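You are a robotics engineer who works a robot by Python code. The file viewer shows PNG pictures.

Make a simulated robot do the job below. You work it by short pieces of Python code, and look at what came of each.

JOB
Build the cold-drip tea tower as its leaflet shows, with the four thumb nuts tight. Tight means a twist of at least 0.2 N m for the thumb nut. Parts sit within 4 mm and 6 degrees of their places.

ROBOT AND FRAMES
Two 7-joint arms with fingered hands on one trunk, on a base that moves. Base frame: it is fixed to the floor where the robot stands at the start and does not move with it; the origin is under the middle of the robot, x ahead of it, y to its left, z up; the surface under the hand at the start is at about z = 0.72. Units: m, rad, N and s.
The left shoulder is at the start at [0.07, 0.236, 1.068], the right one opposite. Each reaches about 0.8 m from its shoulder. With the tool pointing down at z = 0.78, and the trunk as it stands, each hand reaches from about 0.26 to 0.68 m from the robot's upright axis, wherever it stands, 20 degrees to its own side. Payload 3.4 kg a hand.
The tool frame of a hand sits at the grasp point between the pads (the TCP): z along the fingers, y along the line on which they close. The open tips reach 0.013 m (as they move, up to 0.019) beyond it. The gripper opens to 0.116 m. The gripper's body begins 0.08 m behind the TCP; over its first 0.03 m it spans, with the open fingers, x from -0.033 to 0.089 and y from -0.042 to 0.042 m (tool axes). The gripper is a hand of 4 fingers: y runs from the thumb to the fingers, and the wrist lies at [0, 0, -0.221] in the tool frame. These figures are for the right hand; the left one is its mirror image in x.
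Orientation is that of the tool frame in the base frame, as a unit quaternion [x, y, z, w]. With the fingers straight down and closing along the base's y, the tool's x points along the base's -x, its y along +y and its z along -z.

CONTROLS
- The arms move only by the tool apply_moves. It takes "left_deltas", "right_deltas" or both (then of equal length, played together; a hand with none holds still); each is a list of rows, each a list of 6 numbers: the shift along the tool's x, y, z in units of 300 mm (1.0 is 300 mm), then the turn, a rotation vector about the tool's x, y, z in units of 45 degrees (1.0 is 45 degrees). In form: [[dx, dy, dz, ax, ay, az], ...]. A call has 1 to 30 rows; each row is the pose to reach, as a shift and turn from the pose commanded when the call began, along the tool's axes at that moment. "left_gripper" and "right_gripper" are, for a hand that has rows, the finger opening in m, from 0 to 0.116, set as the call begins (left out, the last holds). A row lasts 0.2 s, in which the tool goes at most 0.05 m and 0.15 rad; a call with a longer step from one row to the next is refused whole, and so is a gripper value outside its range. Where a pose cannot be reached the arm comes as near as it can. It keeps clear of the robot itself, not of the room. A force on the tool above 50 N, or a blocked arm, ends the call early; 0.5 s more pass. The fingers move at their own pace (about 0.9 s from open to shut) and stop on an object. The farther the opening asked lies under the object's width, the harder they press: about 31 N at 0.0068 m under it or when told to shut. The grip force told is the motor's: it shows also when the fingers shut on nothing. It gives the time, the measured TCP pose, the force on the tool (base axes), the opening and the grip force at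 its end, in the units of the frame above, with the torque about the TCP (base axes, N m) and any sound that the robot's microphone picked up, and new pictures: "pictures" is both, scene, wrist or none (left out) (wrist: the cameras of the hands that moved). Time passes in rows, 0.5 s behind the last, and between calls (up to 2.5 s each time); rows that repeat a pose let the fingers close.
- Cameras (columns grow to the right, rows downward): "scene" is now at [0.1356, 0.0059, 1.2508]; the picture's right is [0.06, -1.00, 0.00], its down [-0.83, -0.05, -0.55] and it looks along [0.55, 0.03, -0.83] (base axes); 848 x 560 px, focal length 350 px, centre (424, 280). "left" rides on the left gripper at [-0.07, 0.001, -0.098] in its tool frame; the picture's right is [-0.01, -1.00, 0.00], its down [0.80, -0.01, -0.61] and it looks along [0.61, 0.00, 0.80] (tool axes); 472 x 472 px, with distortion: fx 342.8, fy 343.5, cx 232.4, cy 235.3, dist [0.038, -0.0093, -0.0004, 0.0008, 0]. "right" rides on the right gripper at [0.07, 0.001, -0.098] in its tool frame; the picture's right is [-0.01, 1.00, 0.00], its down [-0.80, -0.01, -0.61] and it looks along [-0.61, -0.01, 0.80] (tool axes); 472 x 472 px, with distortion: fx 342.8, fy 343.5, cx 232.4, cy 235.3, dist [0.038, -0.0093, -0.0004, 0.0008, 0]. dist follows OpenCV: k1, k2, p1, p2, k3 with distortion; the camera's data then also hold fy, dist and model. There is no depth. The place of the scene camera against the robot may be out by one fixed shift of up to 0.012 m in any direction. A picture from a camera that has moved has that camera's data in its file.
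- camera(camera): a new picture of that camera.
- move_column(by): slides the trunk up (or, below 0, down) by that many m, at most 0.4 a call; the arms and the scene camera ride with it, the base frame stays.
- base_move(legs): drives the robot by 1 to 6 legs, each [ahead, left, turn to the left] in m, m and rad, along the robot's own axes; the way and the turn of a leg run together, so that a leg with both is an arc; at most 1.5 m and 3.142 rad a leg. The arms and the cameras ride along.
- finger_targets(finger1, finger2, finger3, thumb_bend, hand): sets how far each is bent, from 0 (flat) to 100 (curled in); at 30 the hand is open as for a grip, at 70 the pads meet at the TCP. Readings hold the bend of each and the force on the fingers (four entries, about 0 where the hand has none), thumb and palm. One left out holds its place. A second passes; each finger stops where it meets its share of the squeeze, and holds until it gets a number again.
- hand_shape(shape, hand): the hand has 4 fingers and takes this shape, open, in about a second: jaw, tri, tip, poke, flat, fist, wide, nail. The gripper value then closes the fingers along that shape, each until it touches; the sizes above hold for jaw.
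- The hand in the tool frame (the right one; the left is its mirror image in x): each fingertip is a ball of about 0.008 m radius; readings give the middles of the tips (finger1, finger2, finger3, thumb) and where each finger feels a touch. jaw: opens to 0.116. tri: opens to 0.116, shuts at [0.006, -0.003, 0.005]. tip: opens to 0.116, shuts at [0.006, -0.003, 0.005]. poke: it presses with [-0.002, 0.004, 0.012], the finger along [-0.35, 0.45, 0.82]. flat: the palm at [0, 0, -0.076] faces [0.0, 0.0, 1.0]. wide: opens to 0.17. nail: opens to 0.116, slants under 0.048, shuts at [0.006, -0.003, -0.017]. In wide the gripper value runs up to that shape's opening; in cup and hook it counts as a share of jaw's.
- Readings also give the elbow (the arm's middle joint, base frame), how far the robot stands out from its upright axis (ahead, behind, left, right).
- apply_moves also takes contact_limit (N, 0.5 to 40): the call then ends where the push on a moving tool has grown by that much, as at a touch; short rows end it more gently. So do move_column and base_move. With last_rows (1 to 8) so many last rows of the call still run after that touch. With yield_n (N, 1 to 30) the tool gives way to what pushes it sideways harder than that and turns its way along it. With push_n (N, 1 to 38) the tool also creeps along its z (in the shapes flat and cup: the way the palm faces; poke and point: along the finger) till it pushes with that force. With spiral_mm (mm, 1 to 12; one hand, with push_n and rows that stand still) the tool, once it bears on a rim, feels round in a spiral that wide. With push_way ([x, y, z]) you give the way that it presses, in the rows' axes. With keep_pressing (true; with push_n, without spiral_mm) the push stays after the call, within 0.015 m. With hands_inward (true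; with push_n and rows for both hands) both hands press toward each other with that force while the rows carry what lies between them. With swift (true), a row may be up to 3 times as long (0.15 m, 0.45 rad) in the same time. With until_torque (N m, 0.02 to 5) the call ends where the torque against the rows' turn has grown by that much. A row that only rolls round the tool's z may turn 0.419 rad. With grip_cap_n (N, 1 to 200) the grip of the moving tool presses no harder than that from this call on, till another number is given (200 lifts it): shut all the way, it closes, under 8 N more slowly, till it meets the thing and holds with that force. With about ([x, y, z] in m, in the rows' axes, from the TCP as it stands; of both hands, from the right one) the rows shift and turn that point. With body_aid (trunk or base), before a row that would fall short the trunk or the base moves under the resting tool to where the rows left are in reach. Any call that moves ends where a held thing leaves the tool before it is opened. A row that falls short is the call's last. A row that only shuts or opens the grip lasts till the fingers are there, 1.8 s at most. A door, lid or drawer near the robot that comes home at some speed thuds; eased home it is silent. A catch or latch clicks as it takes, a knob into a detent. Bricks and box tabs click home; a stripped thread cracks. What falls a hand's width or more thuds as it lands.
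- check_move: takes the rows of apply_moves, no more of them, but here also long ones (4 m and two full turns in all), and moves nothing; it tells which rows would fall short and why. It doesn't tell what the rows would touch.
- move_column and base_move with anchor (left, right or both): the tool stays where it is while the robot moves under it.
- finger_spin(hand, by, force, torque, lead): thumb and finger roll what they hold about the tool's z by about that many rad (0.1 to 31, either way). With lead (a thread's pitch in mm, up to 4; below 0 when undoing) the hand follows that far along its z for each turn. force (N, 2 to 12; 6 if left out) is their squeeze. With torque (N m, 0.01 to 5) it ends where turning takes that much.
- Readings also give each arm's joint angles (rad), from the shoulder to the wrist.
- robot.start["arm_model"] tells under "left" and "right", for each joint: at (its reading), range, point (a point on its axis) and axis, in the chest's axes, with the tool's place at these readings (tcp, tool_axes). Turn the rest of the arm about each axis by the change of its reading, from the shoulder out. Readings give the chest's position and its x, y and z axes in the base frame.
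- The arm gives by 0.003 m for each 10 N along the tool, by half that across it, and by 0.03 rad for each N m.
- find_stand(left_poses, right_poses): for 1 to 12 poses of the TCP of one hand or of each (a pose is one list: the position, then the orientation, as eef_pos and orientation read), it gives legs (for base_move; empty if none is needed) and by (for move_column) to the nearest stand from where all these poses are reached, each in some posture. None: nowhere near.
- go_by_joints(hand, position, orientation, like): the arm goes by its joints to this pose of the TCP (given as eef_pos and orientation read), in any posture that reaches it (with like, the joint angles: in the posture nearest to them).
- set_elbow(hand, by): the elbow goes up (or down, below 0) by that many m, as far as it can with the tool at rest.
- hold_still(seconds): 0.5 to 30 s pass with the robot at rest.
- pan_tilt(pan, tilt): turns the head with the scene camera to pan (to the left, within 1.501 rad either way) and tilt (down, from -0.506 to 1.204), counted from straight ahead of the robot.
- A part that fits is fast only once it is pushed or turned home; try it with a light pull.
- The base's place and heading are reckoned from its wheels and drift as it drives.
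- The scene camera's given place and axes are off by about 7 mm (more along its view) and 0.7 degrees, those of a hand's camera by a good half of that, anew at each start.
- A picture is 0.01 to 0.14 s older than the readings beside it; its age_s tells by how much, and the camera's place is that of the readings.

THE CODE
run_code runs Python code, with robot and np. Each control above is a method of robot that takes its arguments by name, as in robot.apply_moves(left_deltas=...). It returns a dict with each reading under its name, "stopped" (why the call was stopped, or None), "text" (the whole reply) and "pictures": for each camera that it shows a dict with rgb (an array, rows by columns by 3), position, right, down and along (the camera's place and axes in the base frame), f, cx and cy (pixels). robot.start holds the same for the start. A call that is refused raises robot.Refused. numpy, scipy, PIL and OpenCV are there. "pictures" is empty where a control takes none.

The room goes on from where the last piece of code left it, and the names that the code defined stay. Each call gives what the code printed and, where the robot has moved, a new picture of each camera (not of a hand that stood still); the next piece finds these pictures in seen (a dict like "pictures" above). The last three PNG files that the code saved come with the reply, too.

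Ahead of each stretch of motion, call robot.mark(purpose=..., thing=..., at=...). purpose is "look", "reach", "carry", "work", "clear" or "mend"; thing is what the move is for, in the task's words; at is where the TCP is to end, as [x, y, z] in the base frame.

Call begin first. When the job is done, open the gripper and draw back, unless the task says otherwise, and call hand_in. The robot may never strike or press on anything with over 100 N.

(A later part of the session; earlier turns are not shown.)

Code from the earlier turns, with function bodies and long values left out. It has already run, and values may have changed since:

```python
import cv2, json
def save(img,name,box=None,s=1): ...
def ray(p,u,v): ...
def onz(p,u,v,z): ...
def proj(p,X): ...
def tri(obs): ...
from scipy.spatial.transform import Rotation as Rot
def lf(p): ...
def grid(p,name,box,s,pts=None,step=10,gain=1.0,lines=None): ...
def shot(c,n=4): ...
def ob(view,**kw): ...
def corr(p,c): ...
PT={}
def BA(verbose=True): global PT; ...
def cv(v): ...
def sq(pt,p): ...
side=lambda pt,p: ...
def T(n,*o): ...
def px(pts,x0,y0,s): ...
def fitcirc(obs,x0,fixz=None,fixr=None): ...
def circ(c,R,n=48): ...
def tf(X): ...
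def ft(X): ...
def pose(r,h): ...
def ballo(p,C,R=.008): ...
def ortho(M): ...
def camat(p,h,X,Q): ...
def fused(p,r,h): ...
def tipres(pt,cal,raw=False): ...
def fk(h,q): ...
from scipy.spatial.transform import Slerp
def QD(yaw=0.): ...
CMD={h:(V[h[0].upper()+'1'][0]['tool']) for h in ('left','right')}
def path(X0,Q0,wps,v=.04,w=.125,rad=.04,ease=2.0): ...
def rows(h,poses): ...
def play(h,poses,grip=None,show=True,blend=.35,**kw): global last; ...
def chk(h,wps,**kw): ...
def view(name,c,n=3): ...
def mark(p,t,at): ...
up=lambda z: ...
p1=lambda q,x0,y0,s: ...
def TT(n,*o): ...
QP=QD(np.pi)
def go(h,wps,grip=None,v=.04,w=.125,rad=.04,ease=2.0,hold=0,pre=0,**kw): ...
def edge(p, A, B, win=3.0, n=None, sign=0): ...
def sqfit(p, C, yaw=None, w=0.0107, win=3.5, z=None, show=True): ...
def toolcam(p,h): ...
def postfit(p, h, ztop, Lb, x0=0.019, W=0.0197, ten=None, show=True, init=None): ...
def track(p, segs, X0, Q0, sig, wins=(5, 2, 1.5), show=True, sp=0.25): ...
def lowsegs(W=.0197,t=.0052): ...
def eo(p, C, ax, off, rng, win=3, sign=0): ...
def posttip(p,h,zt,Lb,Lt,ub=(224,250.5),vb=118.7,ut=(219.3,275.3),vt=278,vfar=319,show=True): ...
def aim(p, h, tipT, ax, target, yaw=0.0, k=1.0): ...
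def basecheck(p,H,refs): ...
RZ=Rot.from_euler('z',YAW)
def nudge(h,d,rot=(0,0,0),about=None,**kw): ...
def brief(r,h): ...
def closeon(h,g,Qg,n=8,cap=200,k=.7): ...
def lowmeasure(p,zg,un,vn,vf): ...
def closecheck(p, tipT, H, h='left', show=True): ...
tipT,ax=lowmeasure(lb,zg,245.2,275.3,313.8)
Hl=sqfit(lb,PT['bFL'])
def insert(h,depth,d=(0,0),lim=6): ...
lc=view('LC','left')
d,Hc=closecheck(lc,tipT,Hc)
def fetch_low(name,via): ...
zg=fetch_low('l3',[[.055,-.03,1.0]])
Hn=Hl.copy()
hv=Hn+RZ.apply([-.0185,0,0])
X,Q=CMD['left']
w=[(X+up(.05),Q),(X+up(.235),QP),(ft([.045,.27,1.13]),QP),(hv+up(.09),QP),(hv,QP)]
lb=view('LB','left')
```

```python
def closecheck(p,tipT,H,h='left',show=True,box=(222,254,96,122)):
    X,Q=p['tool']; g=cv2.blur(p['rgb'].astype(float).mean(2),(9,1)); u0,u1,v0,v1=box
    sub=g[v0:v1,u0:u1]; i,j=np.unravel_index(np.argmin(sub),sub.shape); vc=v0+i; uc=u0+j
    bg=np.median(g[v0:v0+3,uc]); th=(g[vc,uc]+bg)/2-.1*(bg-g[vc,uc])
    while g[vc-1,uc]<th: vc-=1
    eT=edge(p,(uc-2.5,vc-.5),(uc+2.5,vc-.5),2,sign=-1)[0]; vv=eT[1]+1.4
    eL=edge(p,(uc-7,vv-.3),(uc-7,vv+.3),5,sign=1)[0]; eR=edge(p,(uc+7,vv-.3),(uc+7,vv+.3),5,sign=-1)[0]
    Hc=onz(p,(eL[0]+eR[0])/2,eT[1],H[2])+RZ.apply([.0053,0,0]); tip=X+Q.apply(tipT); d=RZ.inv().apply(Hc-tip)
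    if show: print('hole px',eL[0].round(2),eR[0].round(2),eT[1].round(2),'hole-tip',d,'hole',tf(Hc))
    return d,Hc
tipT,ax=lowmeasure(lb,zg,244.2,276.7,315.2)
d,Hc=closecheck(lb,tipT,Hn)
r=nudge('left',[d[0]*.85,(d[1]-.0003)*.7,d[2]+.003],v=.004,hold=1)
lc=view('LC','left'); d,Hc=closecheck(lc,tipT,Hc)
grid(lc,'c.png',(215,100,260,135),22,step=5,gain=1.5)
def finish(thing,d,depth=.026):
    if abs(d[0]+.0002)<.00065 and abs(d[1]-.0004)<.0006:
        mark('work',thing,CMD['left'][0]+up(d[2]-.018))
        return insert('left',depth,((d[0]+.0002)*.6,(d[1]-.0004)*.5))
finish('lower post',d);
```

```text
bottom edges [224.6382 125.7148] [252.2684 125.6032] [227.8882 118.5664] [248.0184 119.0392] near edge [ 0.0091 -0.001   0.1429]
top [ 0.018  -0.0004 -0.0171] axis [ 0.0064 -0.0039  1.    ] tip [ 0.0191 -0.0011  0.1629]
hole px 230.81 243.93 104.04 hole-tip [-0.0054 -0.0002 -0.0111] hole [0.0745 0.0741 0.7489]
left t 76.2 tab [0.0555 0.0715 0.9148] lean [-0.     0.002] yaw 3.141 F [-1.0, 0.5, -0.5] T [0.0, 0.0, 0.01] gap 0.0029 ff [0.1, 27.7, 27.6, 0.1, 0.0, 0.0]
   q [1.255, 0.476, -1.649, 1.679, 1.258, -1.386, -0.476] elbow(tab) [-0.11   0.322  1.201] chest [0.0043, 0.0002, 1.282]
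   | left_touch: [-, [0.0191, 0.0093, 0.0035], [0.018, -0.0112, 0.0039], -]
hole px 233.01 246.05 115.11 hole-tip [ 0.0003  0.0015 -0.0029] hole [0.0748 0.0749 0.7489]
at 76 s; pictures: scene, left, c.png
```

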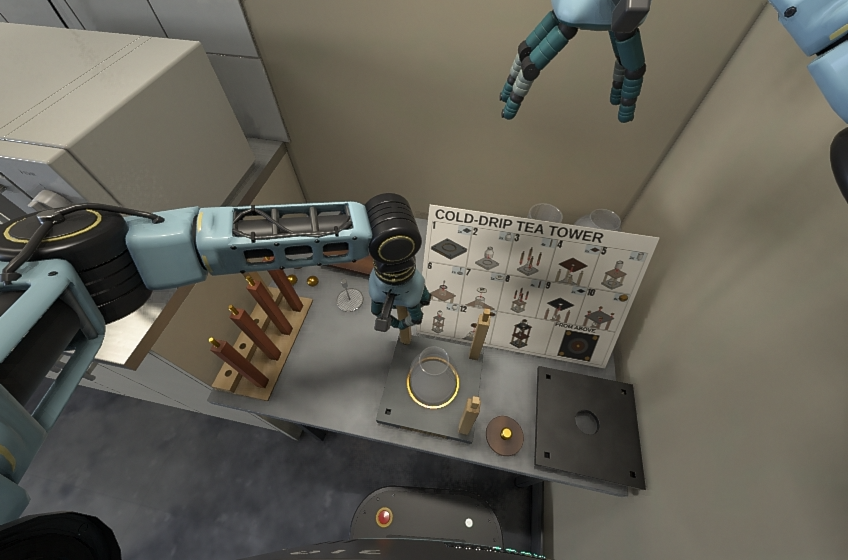

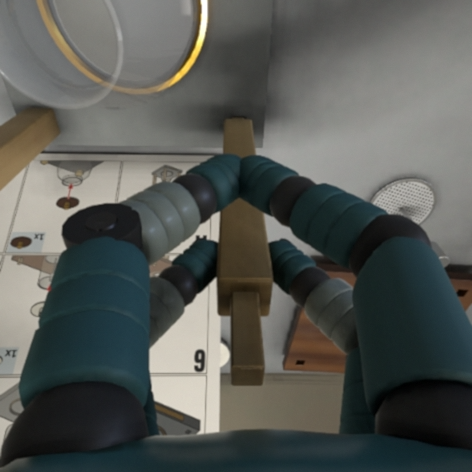

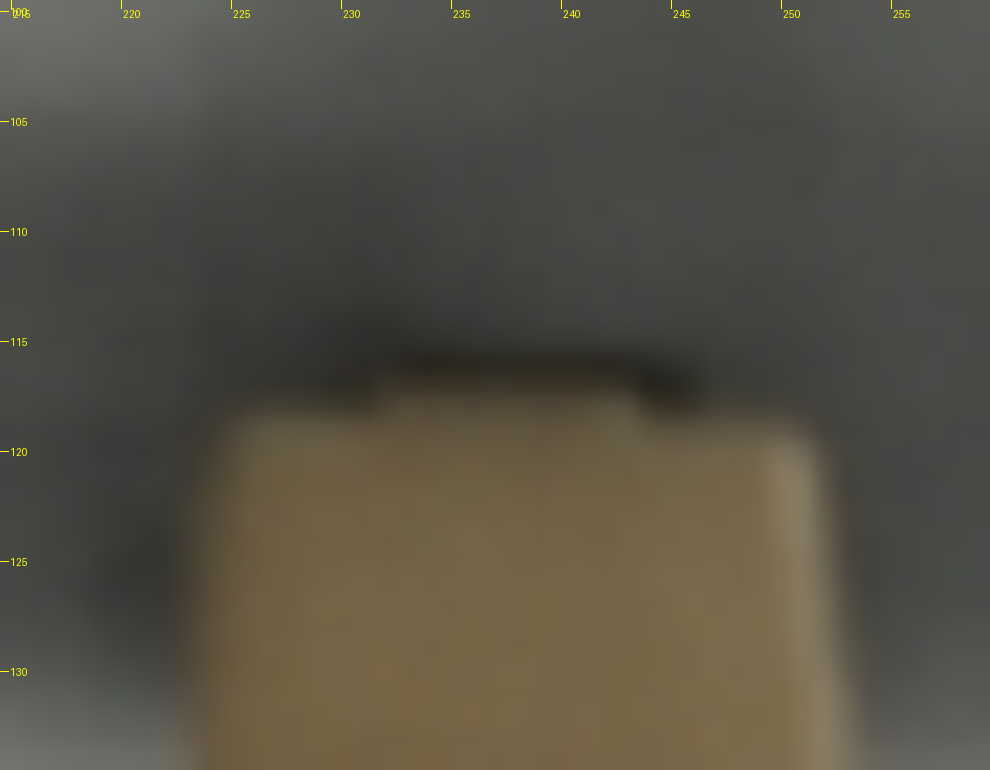

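```python
tipT[1]=-.0004
r=nudge('left',[.0003,.0012,-.0003],v=.004,hold=1)
lc=view('LC','left'); d,Hc=closecheck(lc,tipT,Hc)
grid(lc,'c.png',(215,100,260,135),22,step=5,gain=2)
finish('lower post',d);
```

```text
left t 76.8 tab [0.056  0.0734 0.912 ] lean [-0.002  0.002] yaw 3.141 F [0.0, -0.5, 0.1] T [0.02, 0.0, 0.02] gap 0.0029 ff [0.0, 27.6, 27.6, 0.0, 0.0, 0.0]
   q [1.255, 0.478, -1.649, 1.676, 1.258, -1.382, -0.482] elbow(tab) [-0.11   0.322  1.201] chest [0.0043, 0.0001, 1.282]
   | left_touch: [-, [0.0194, 0.009, 0.0043], [0.019, -0.0117, 0.004], -]
hole px 229.76 245.23 114.94 hole-tip [-0.0006  0.0005 -0.0005] hole [0.0739 0.0746 0.7489]
left t 78.7 tab [0.0537 0.0757 0.8945] lean [0.002 0.   ] yaw 3.141 F [-0.3, 0.5, 1.3] T [-0.03, -0.02, 0.0] gap 0.0031 ff [0.0, 29.8, 29.6, 0.0, 0.1, 0.0]
   q [1.225, 0.476, -1.662, 1.656, 1.23, -1.353, -0.489] elbow(tab) [-0.112  0.321  1.194] chest [0.0046, 0.0001, 1.2819]
   | left_touch: [-, [0.0191, 0.0085, 0.0035], [0.0186, -0.0106, 0.0035], -]
   | stopped in row 7 (left hand): the force on the tool changed by as much as was asked; the commanded pose now lies on the row's line, as far along as the tool got
at 79 s; pictures: scene, left, c.png
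```

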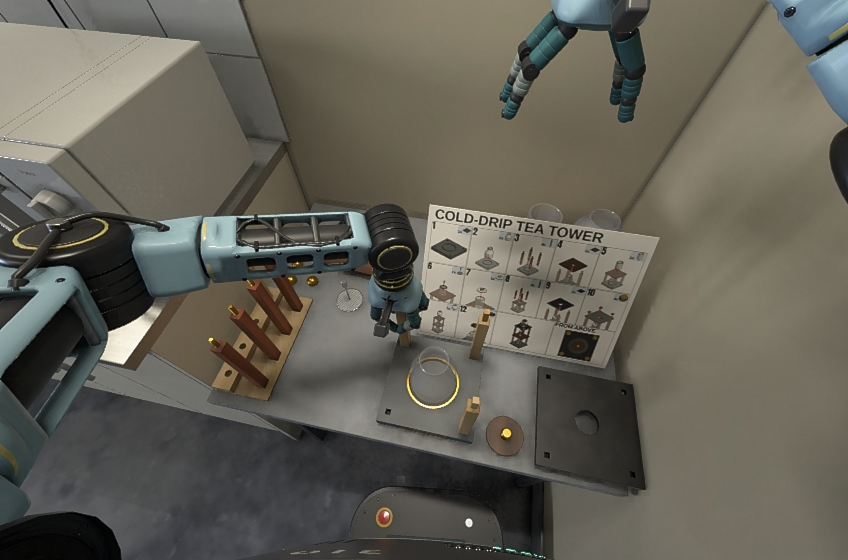

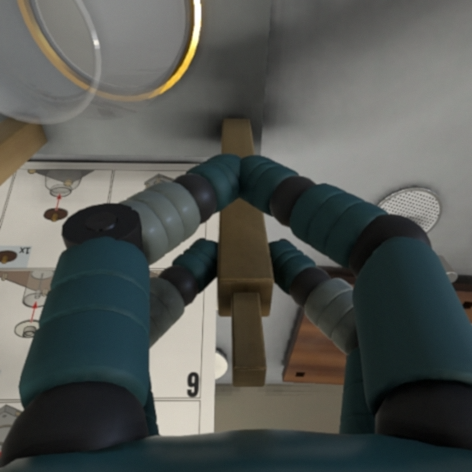

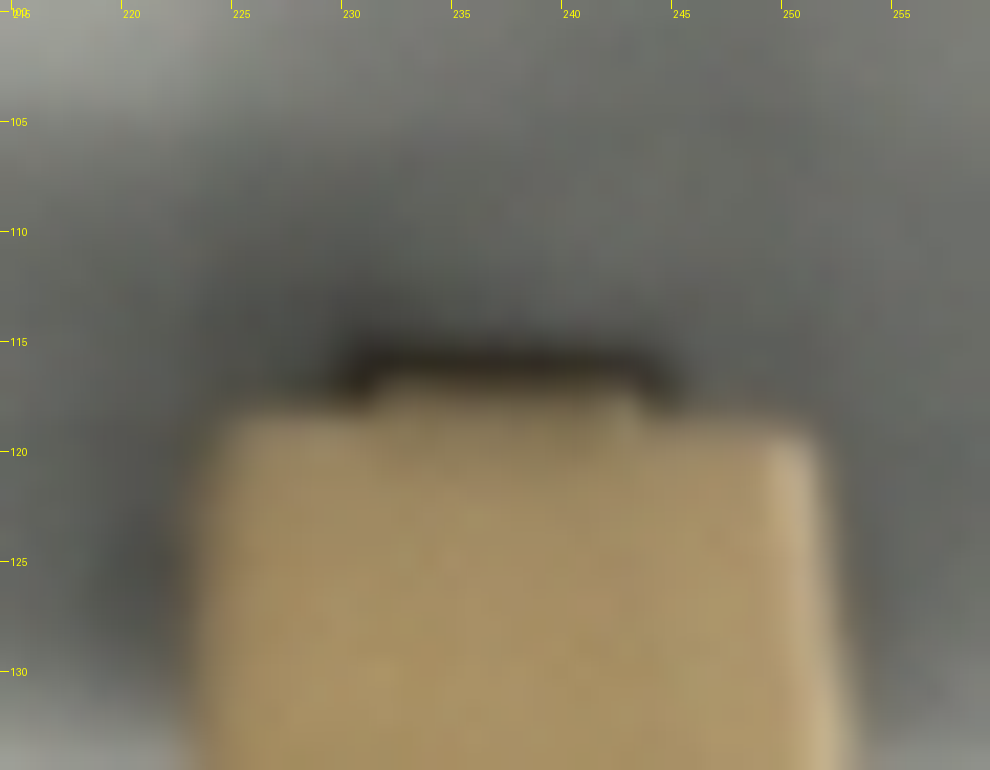

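```python
zg=fetch_low('l4',[[.06,.12,1.0]])
Hn=ft([-.0755,.074,.7489]); hv=Hn+RZ.apply([-.0195,0,0]); hv[2]=zg+.0255
mark('carry','lower post',hv+up(-.025))
X,Q=CMD['left']
w=[(X+up(.05),Q),(X+up(.235),QP),(ft([.03,.27,1.13]),QP),(hv+up(.09),QP),(hv,QP)]
r=go('left',w,v=.042,rad=.04,ease=3,hold=1,blend=0)
lb=view('LB','left')
grid(lb,'b.png',(200,80,290,400),4.5,step=10,gain=1.3)
grid(lb,'c.png',(215,100,260,135),22,step=5,gain=1.5)
```

```text
left t 81.0 tab [0.0522 0.0725 0.961 ] lean [0.002 0.002] yaw 3.141 F [-0.3, 0.5, -0.4] T [-0.05, -0.01, 0.01] gap 0.0352 ff [0.0, 0.0, 0.0, 0.0, 0.0, 0.0]
   q [1.314, 0.511, -1.578, 1.763, 1.319, -1.482, -0.457] elbow(tab) [-0.112  0.33   1.217] chest [0.0042, 0.0001, 1.282]
left t 84.8 tab [0.0986 0.424  0.8921] lean [-0.     0.002] yaw 3.141 F [0.1, -0.1, 0.0] T [0.0, 0.01, 0.03] gap 0.0352 ff [0.1, 0.1, 0.0, 0.1, 0.1, 0.1]
   q [1.203, 0.927, -1.538, 1.127, 1.478, -1.236, -1.508] elbow(tab) [-0.193  0.412  1.216] chest [0.0034, 0.0014, 1.2837]
left t 86.5 tab [0.0979 0.4249 0.8937] lean [-0.     0.002] yaw 3.141 F [-0.1, 0.7, -0.8] T [0.01, 0.01, 0.02] gap 0.004 ff [0.0, 28.4, 28.5, 0.0, 0.0, 0.1]
   q [1.204, 0.932, -1.536, 1.136, 1.478, -1.239, -1.504] elbow(tab) [-0.194  0.414  1.22 ] chest [0.0035, 0.0014, 1.2837]
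   | left_touch: [-, [0.0182, 0.0104, 0.005], [0.0193, -0.0099, 0.0031], -]
left t 91.9 tab [-0.0922  0.0742  0.919 ] lean [ 0.002 -0.004] yaw -3.140 F [-0.1, 0.1, -0.9] T [0.01, -0.02, -0.01] gap 0.0039 ff [0.0, 29.2, 29.2, 0.0, 0.0, 0.1]
   q [1.23, 0.691, -1.782, 2.26, 1.087, -1.417, -0.086] elbow(tab) [-0.146  0.366  1.202] chest [0.0036, 0.0005, 1.281]
   | left_touch: [-, [0.0197, 0.0095, 0.0042], [0.0192, -0.0101, 0.0045], -]
at 92 s; pictures: scene, left, b.png, c.png
```

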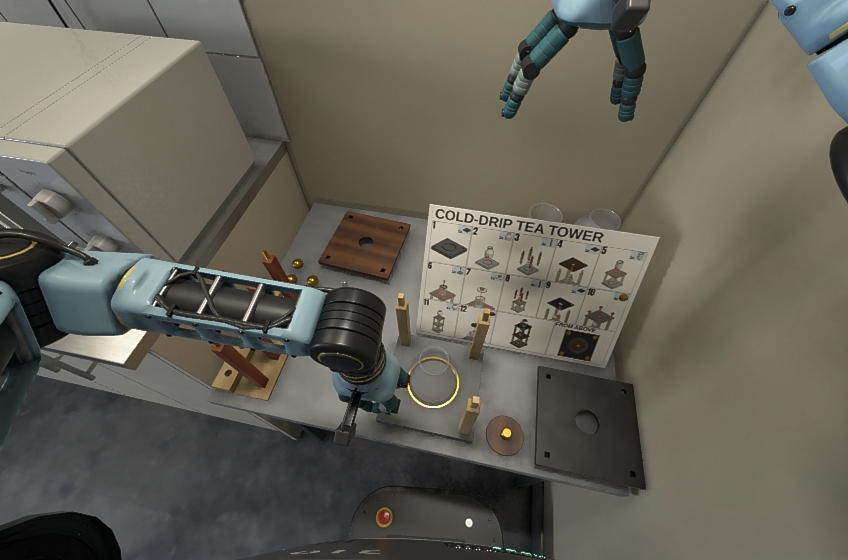

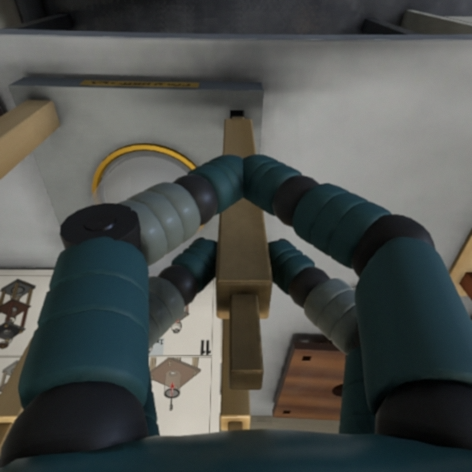

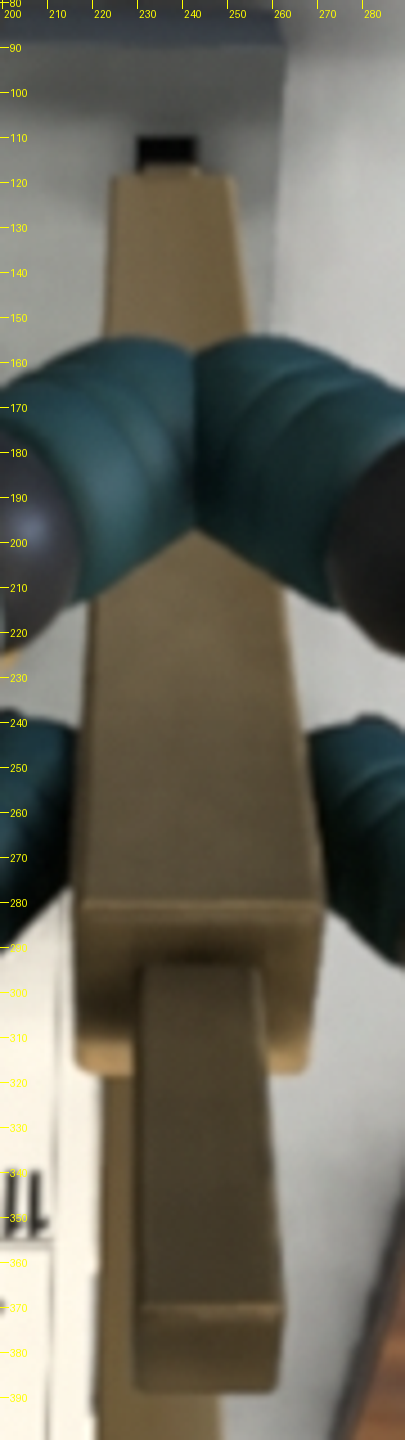

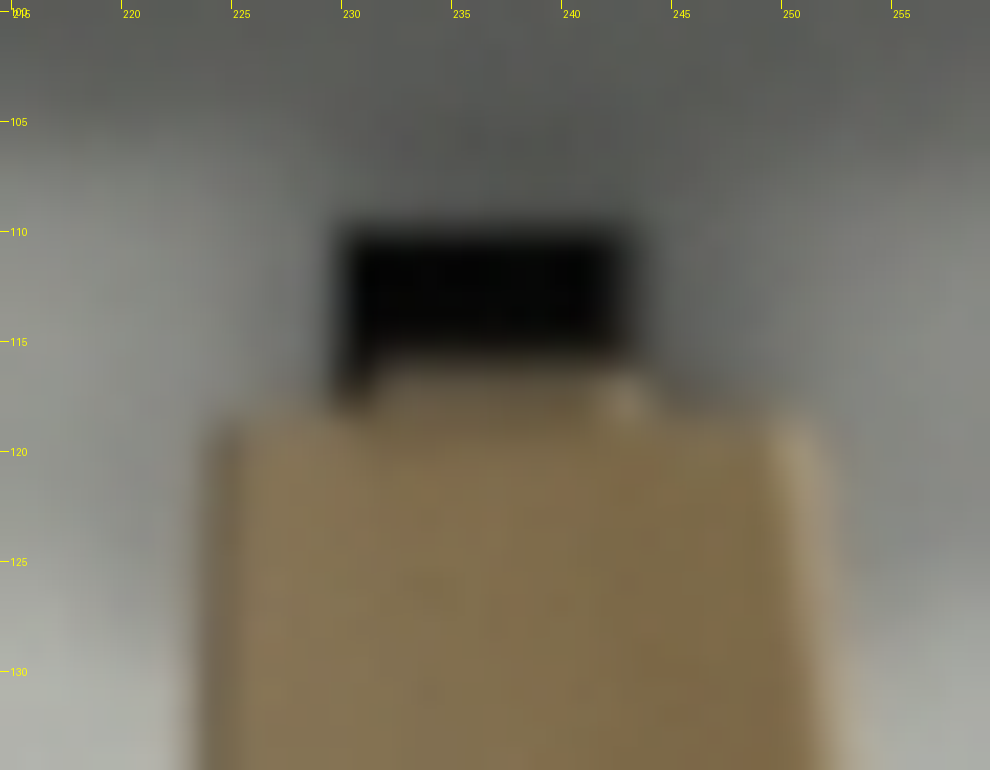

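```python
tipT,ax=lowmeasure(lb,zg,243.4,279.5,318.3)
d,Hc=closecheck(lb,tipT,Hn)
r=nudge('left',[d[0]*.8,(d[1]-.0003)*.7,d[2]+.003],v=.004,hold=1)
lc=view('LC','left'); d,Hc=closecheck(lc,tipT,Hc)
grid(lc,'c.png',(215,100,260,135),22,step=5,gain=1.5)
finish('lower post',d);
```

```text
bottom edges [223.3965 125.6899] [250.7395 125.7561] [226.6465 118.4912] [246.4895 118.4839] near edge [ 0.0085 -0.      0.1417]
top [ 0.0182 -0.0001 -0.0183] axis [0.0011 0.0002 1.    ] tip [ 0.0184 -0.      0.1617]
hole px 229.88 243.2 110.0 hole-tip [-0.0013  0.0002 -0.0088] hole [-0.0747  0.0741  0.7489]
left t 92.7 tab [-0.0936  0.0722  0.9135] lean [ 0.002 -0.004] yaw 3.141 F [0.4, -0.6, 0.0] T [-0.02, 0.04, 0.01] gap 0.0039 ff [0.0, 29.2, 29.2, 0.0, 0.0, 0.0]
   q [1.222, 0.686, -1.789, 2.255, 1.073, -1.412, -0.08] elbow(tab) [-0.147  0.368  1.196] chest [0.0036, 0.0005, 1.281]
   | left_touch: [-, [0.0193, 0.0099, 0.0051], [0.0188, -0.0104, 0.0041], -]
hole px 231.38 244.79 113.28 hole-tip [-0.0004  0.0014 -0.004 ] hole [-0.0752  0.0734  0.7489]
at 93 s; pictures: scene, left, c.png
```

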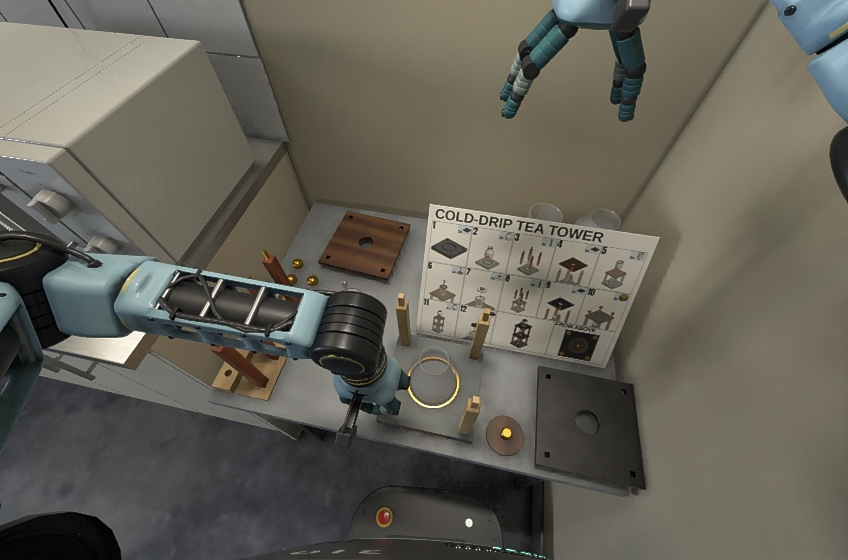

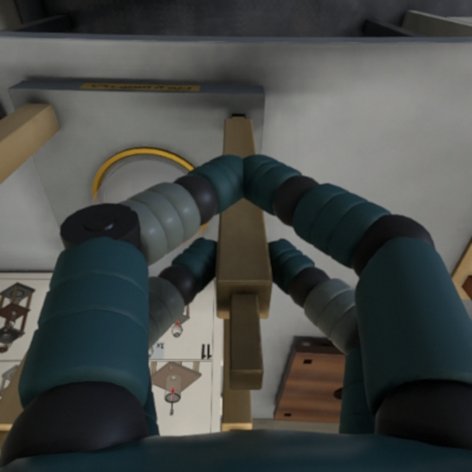

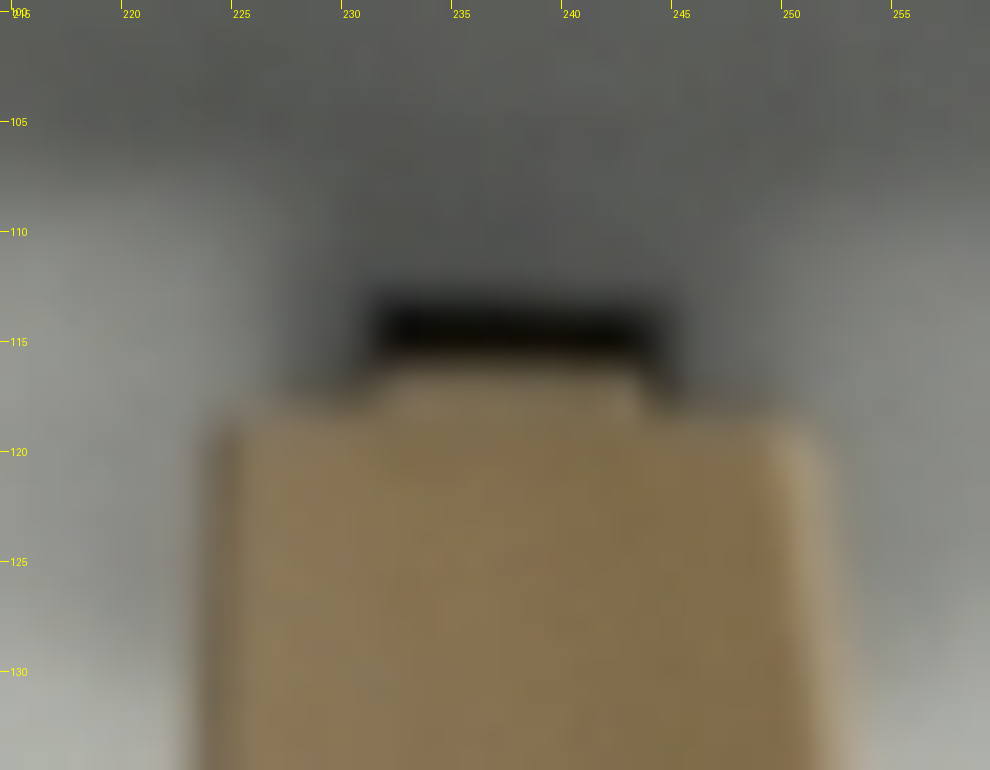

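```python
mark('work','lower post',CMD['left'][0]+up(-.021))
r=insert('left',.027,(-.0002,.0004))
```

```text
left t 94.7 tab [-0.0953  0.0742  0.8948] lean [ 0.002 -0.004] yaw -3.140 F [0.6, -0.1, 0.7] T [0.01, 0.01, 0.02] gap 0.004 ff [0.1, 29.7, 30.0, 0.0, 0.0, 0.1]
   q [1.185, 0.675, -1.817, 2.218, 1.023, -1.382, -0.086] elbow(tab) [-0.149  0.365  1.186] chest [0.0037, 0.0003, 1.2814]
   | left_touch: [-, [0.0193, 0.01, 0.0037], [0.0188, -0.0104, 0.005], -]
   | stopped in row 7 (left hand): the force on the tool changed by as much as was asked; the commanded pose now lies on the row's line, as far along as the tool got
at 95 s; pictures: scene, left
```

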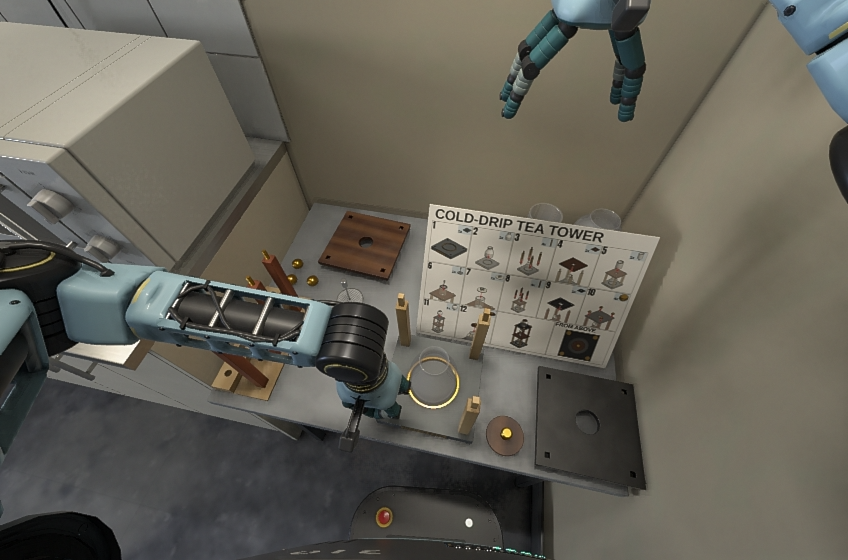

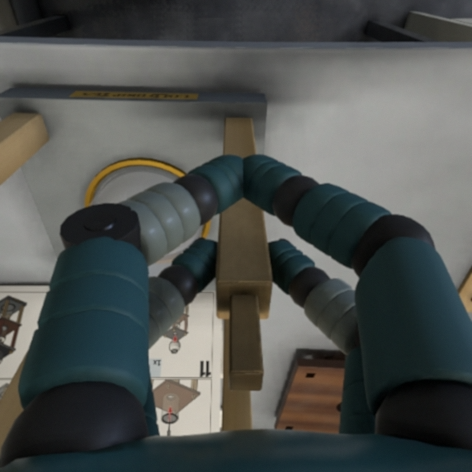

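```python
def probe(h,wps):
    X0,Q0=CMD[h]; ps=[]; Xp,Qp=X0,Q0
    for X,Q,n in wps:
        sl=Slerp([0,1],Rot.concatenate([Qp,Q]))
        for t in np.linspace(0,1,n+1)[1:]: ps.append((Xp+(np.array(X)-Xp)*t,sl(t)))
        Xp,Qp=np.array(X,float),Q
    t=robot.check_move(**{h+'_deltas':rows(h,ps)})['text'].split('\n')[0]
    return t,ps
import re
Qa=QD(-2.0)
for y in (0,.1):
  for z in (.76,.80,.84,.88,.92,.96,1.0,1.1):
    t,ps=probe('left',[([.30,y,z],Qa,2),([.02,y,z],Qa,28)])
    m=re.search(r'row[s]? (\d+)',t); print(y,z,ps[int(m.group(1))-1][0] if m and 'short' in t else '',t[:170])
s1=cv('S1'); print(fitcirc([(s1,px([(1094,295),(1138,262),(1176,290),(1130,324)],160,190,5.5))],[.739,.196,.749,.02],fixz=.749))
lr=cv('LRl4'); grid(lr,'a.png',(0,0,472,472),3,step=20,gain=1.3)
```

```text
0 0.76  every row is in reach
0 0.8  every row is in reach
0 0.84  every row is in reach
0 0.88 [0.15 0.   0.88] left hand would fall short: row 17, 18, 19, 20, 21, 22, 23, 24, 25, 26, 27, 28, 29, 30 (row 17: the arm would meet the robot's body; short by 0.009 m and 0.0 rad; the las
0 0.92 [0.16 0.   0.92] left hand would fall short: row 16, 17, 18, 19, 20, 21, 22, 23, 24, 25, 26, 27, 28, 29, 30 (row 16: the arm would meet the robot's body; short by 0.008 m and 0.0 rad; the
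0 0.96 [0.16 0.   0.96] left hand would fall short: row 16, 17, 18, 19, 20, 21, 22, 23, 24, 25, 26, 27, 28, 29, 30 (row 16: the arm would meet the robot's body; short by 0.008 m and 0.0 rad; the
0 1.0 [0.17 0.   1.  ] left hand would fall short: row 15, 16, 17, 18, 19, 20, 21, 22, 23, 24, 25, 26, 27, 28, 29, 30 (row 15: the arm would meet the robot's body; short by 0.011 m and 0.0 rad;
0 1.1 [0.18 0.   1.1 ] left hand would fall short: row 14, 15, 16, 17, 18, 19, 20, 21, 22, 23, 24, 25, 26, 27, 28, 29, 30 (row 14: the arm would meet the robot's body; short by 0.007 m and 0.0 
0.1 0.76  every row is in reach
0.1 0.8  every row is in reach
0.1 0.84  every row is in reach
0.1 0.88 [0.15 0.1  0.88] left hand would fall short: row 17, 18, 19, 20, 21, 22, 23, 24, 25, 26, 27, 28, 29, 30 (row 17: the arm would meet the robot's body; short by 0.009 m and 0.0 rad; the las
0.1 0.92 [0.19 0.1  0.92] left hand would fall short: row 13, 14, 15, 16, 17, 18, 19, 20, 21, 22, 23, 24, 25, 26, 27, 28, 29, 30 (row 13: joint 4 at its end (1 is at the shoulder); short by 0.011 
0.1 0.96 [0.22 0.1  0.96] left hand would fall short: row 10, 11, 12, 13, 14, 15, 16, 17, 18, 19, 20, 21, 22, 23, 24, 25, 26, 27, 28, 29, 30 (row 10: joint 4 at its end (1 is at the shoulder); sho
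0.1 1.0 [0.24 0.1  1.  ] left hand would fall short: row 8, 9, 10, 11, 12, 13, 14, 15, 16, 17, 18, 19, 20, 21, 22, 23, 24, 25, 26, 27, 28, 29, 30 (row 8: joint 4 at its end (1 is at the shoulder)
0.1 1.1 [0.25 0.1  1.1 ] left hand would fall short: row 7, 8, 9, 10, 11, 12, 13, 14, 15, 16, 17, 18, 19, 20, 21, 22, 23, 24, 25, 26, 27, 28, 29, 30 (row 7: joint 4 at its end (1 is at the should
(array([0.7382, 0.1958, 0.749 , 0.0197]), 0.0001)
at 95 s; pictures: scene, a.png
```

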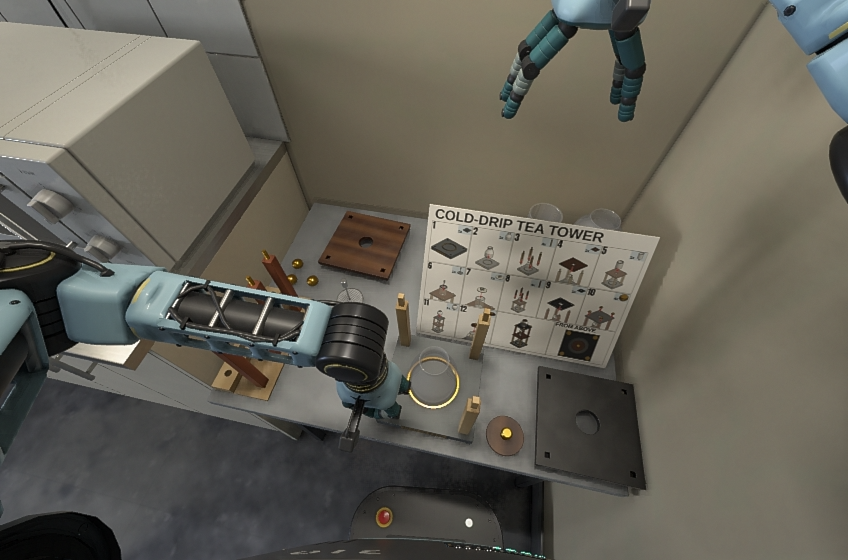

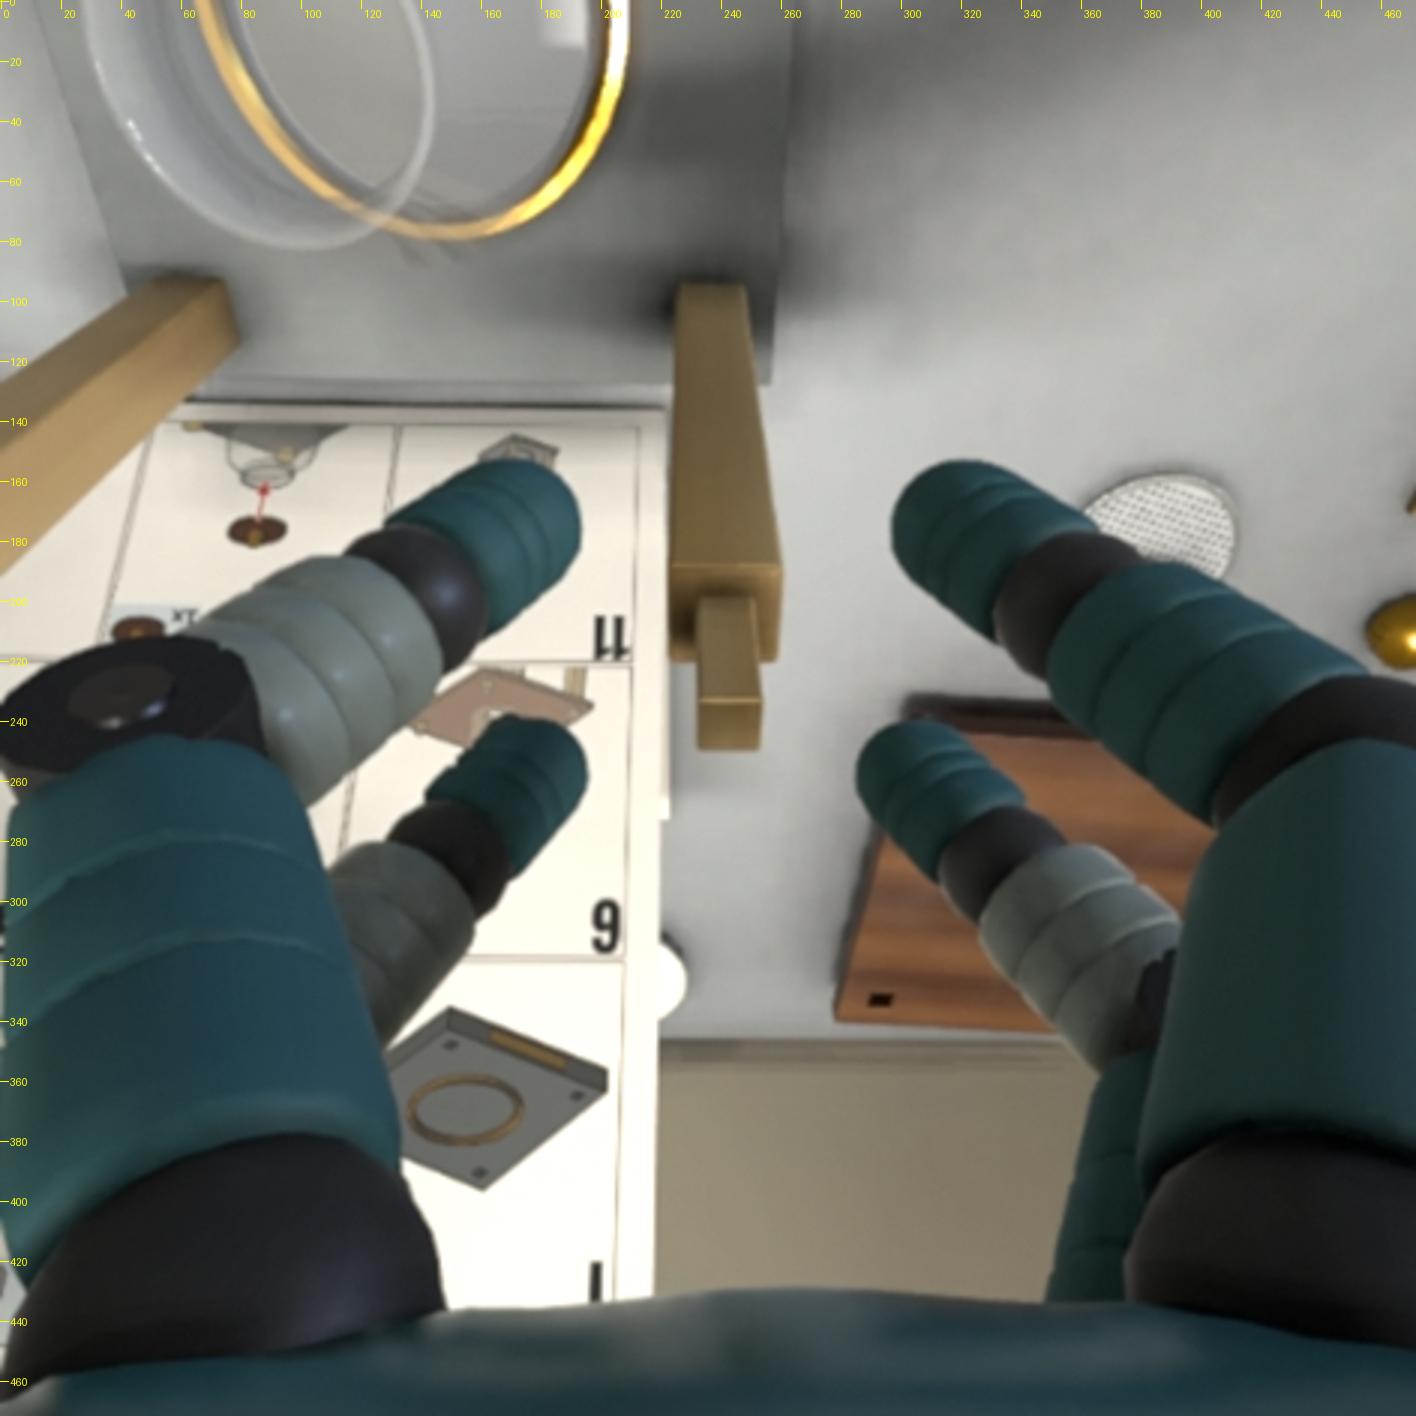

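```python
X,Q=CMD['left']
mark('clear','lower post',X+up(.09))
r=go('left',[(X+up(.09),Q)],grip=.036,pre=2,v=.03,ease=1,blend=.8)
lr5=view('LR5','left'); s16=view('S16','scene')
mark('look','room above the table',X+up(.09))
r=robot.pan_tilt(pan=.35,tilt=.3); last=r
s17=view('S17','scene')
grid(s17,'a.png',(0,0,848,560),1.8,step=40,gain=1.2)
grid(lr5,'b.png',(0,0,472,472),3,step=20,gain=1.2)
```

```text
left t 97.1 tab [-0.0967  0.0705  0.9837] lean [ 0.004 -0.004] yaw 3.141 F [-0.1, -0.1, -0.1] T [0.03, -0.01, -0.01] gap 0.0361 ff [0.1, 0.0, 0.0, 0.1, 0.1, 0.1]
   q [1.318, 0.703, -1.644, 2.368, 1.26, -1.541, -0.044] elbow(tab) [-0.143  0.372  1.219] chest [0.004, -0.0002, 1.2816]
at 99 s; pictures: scene, left, a.png, b.png
```

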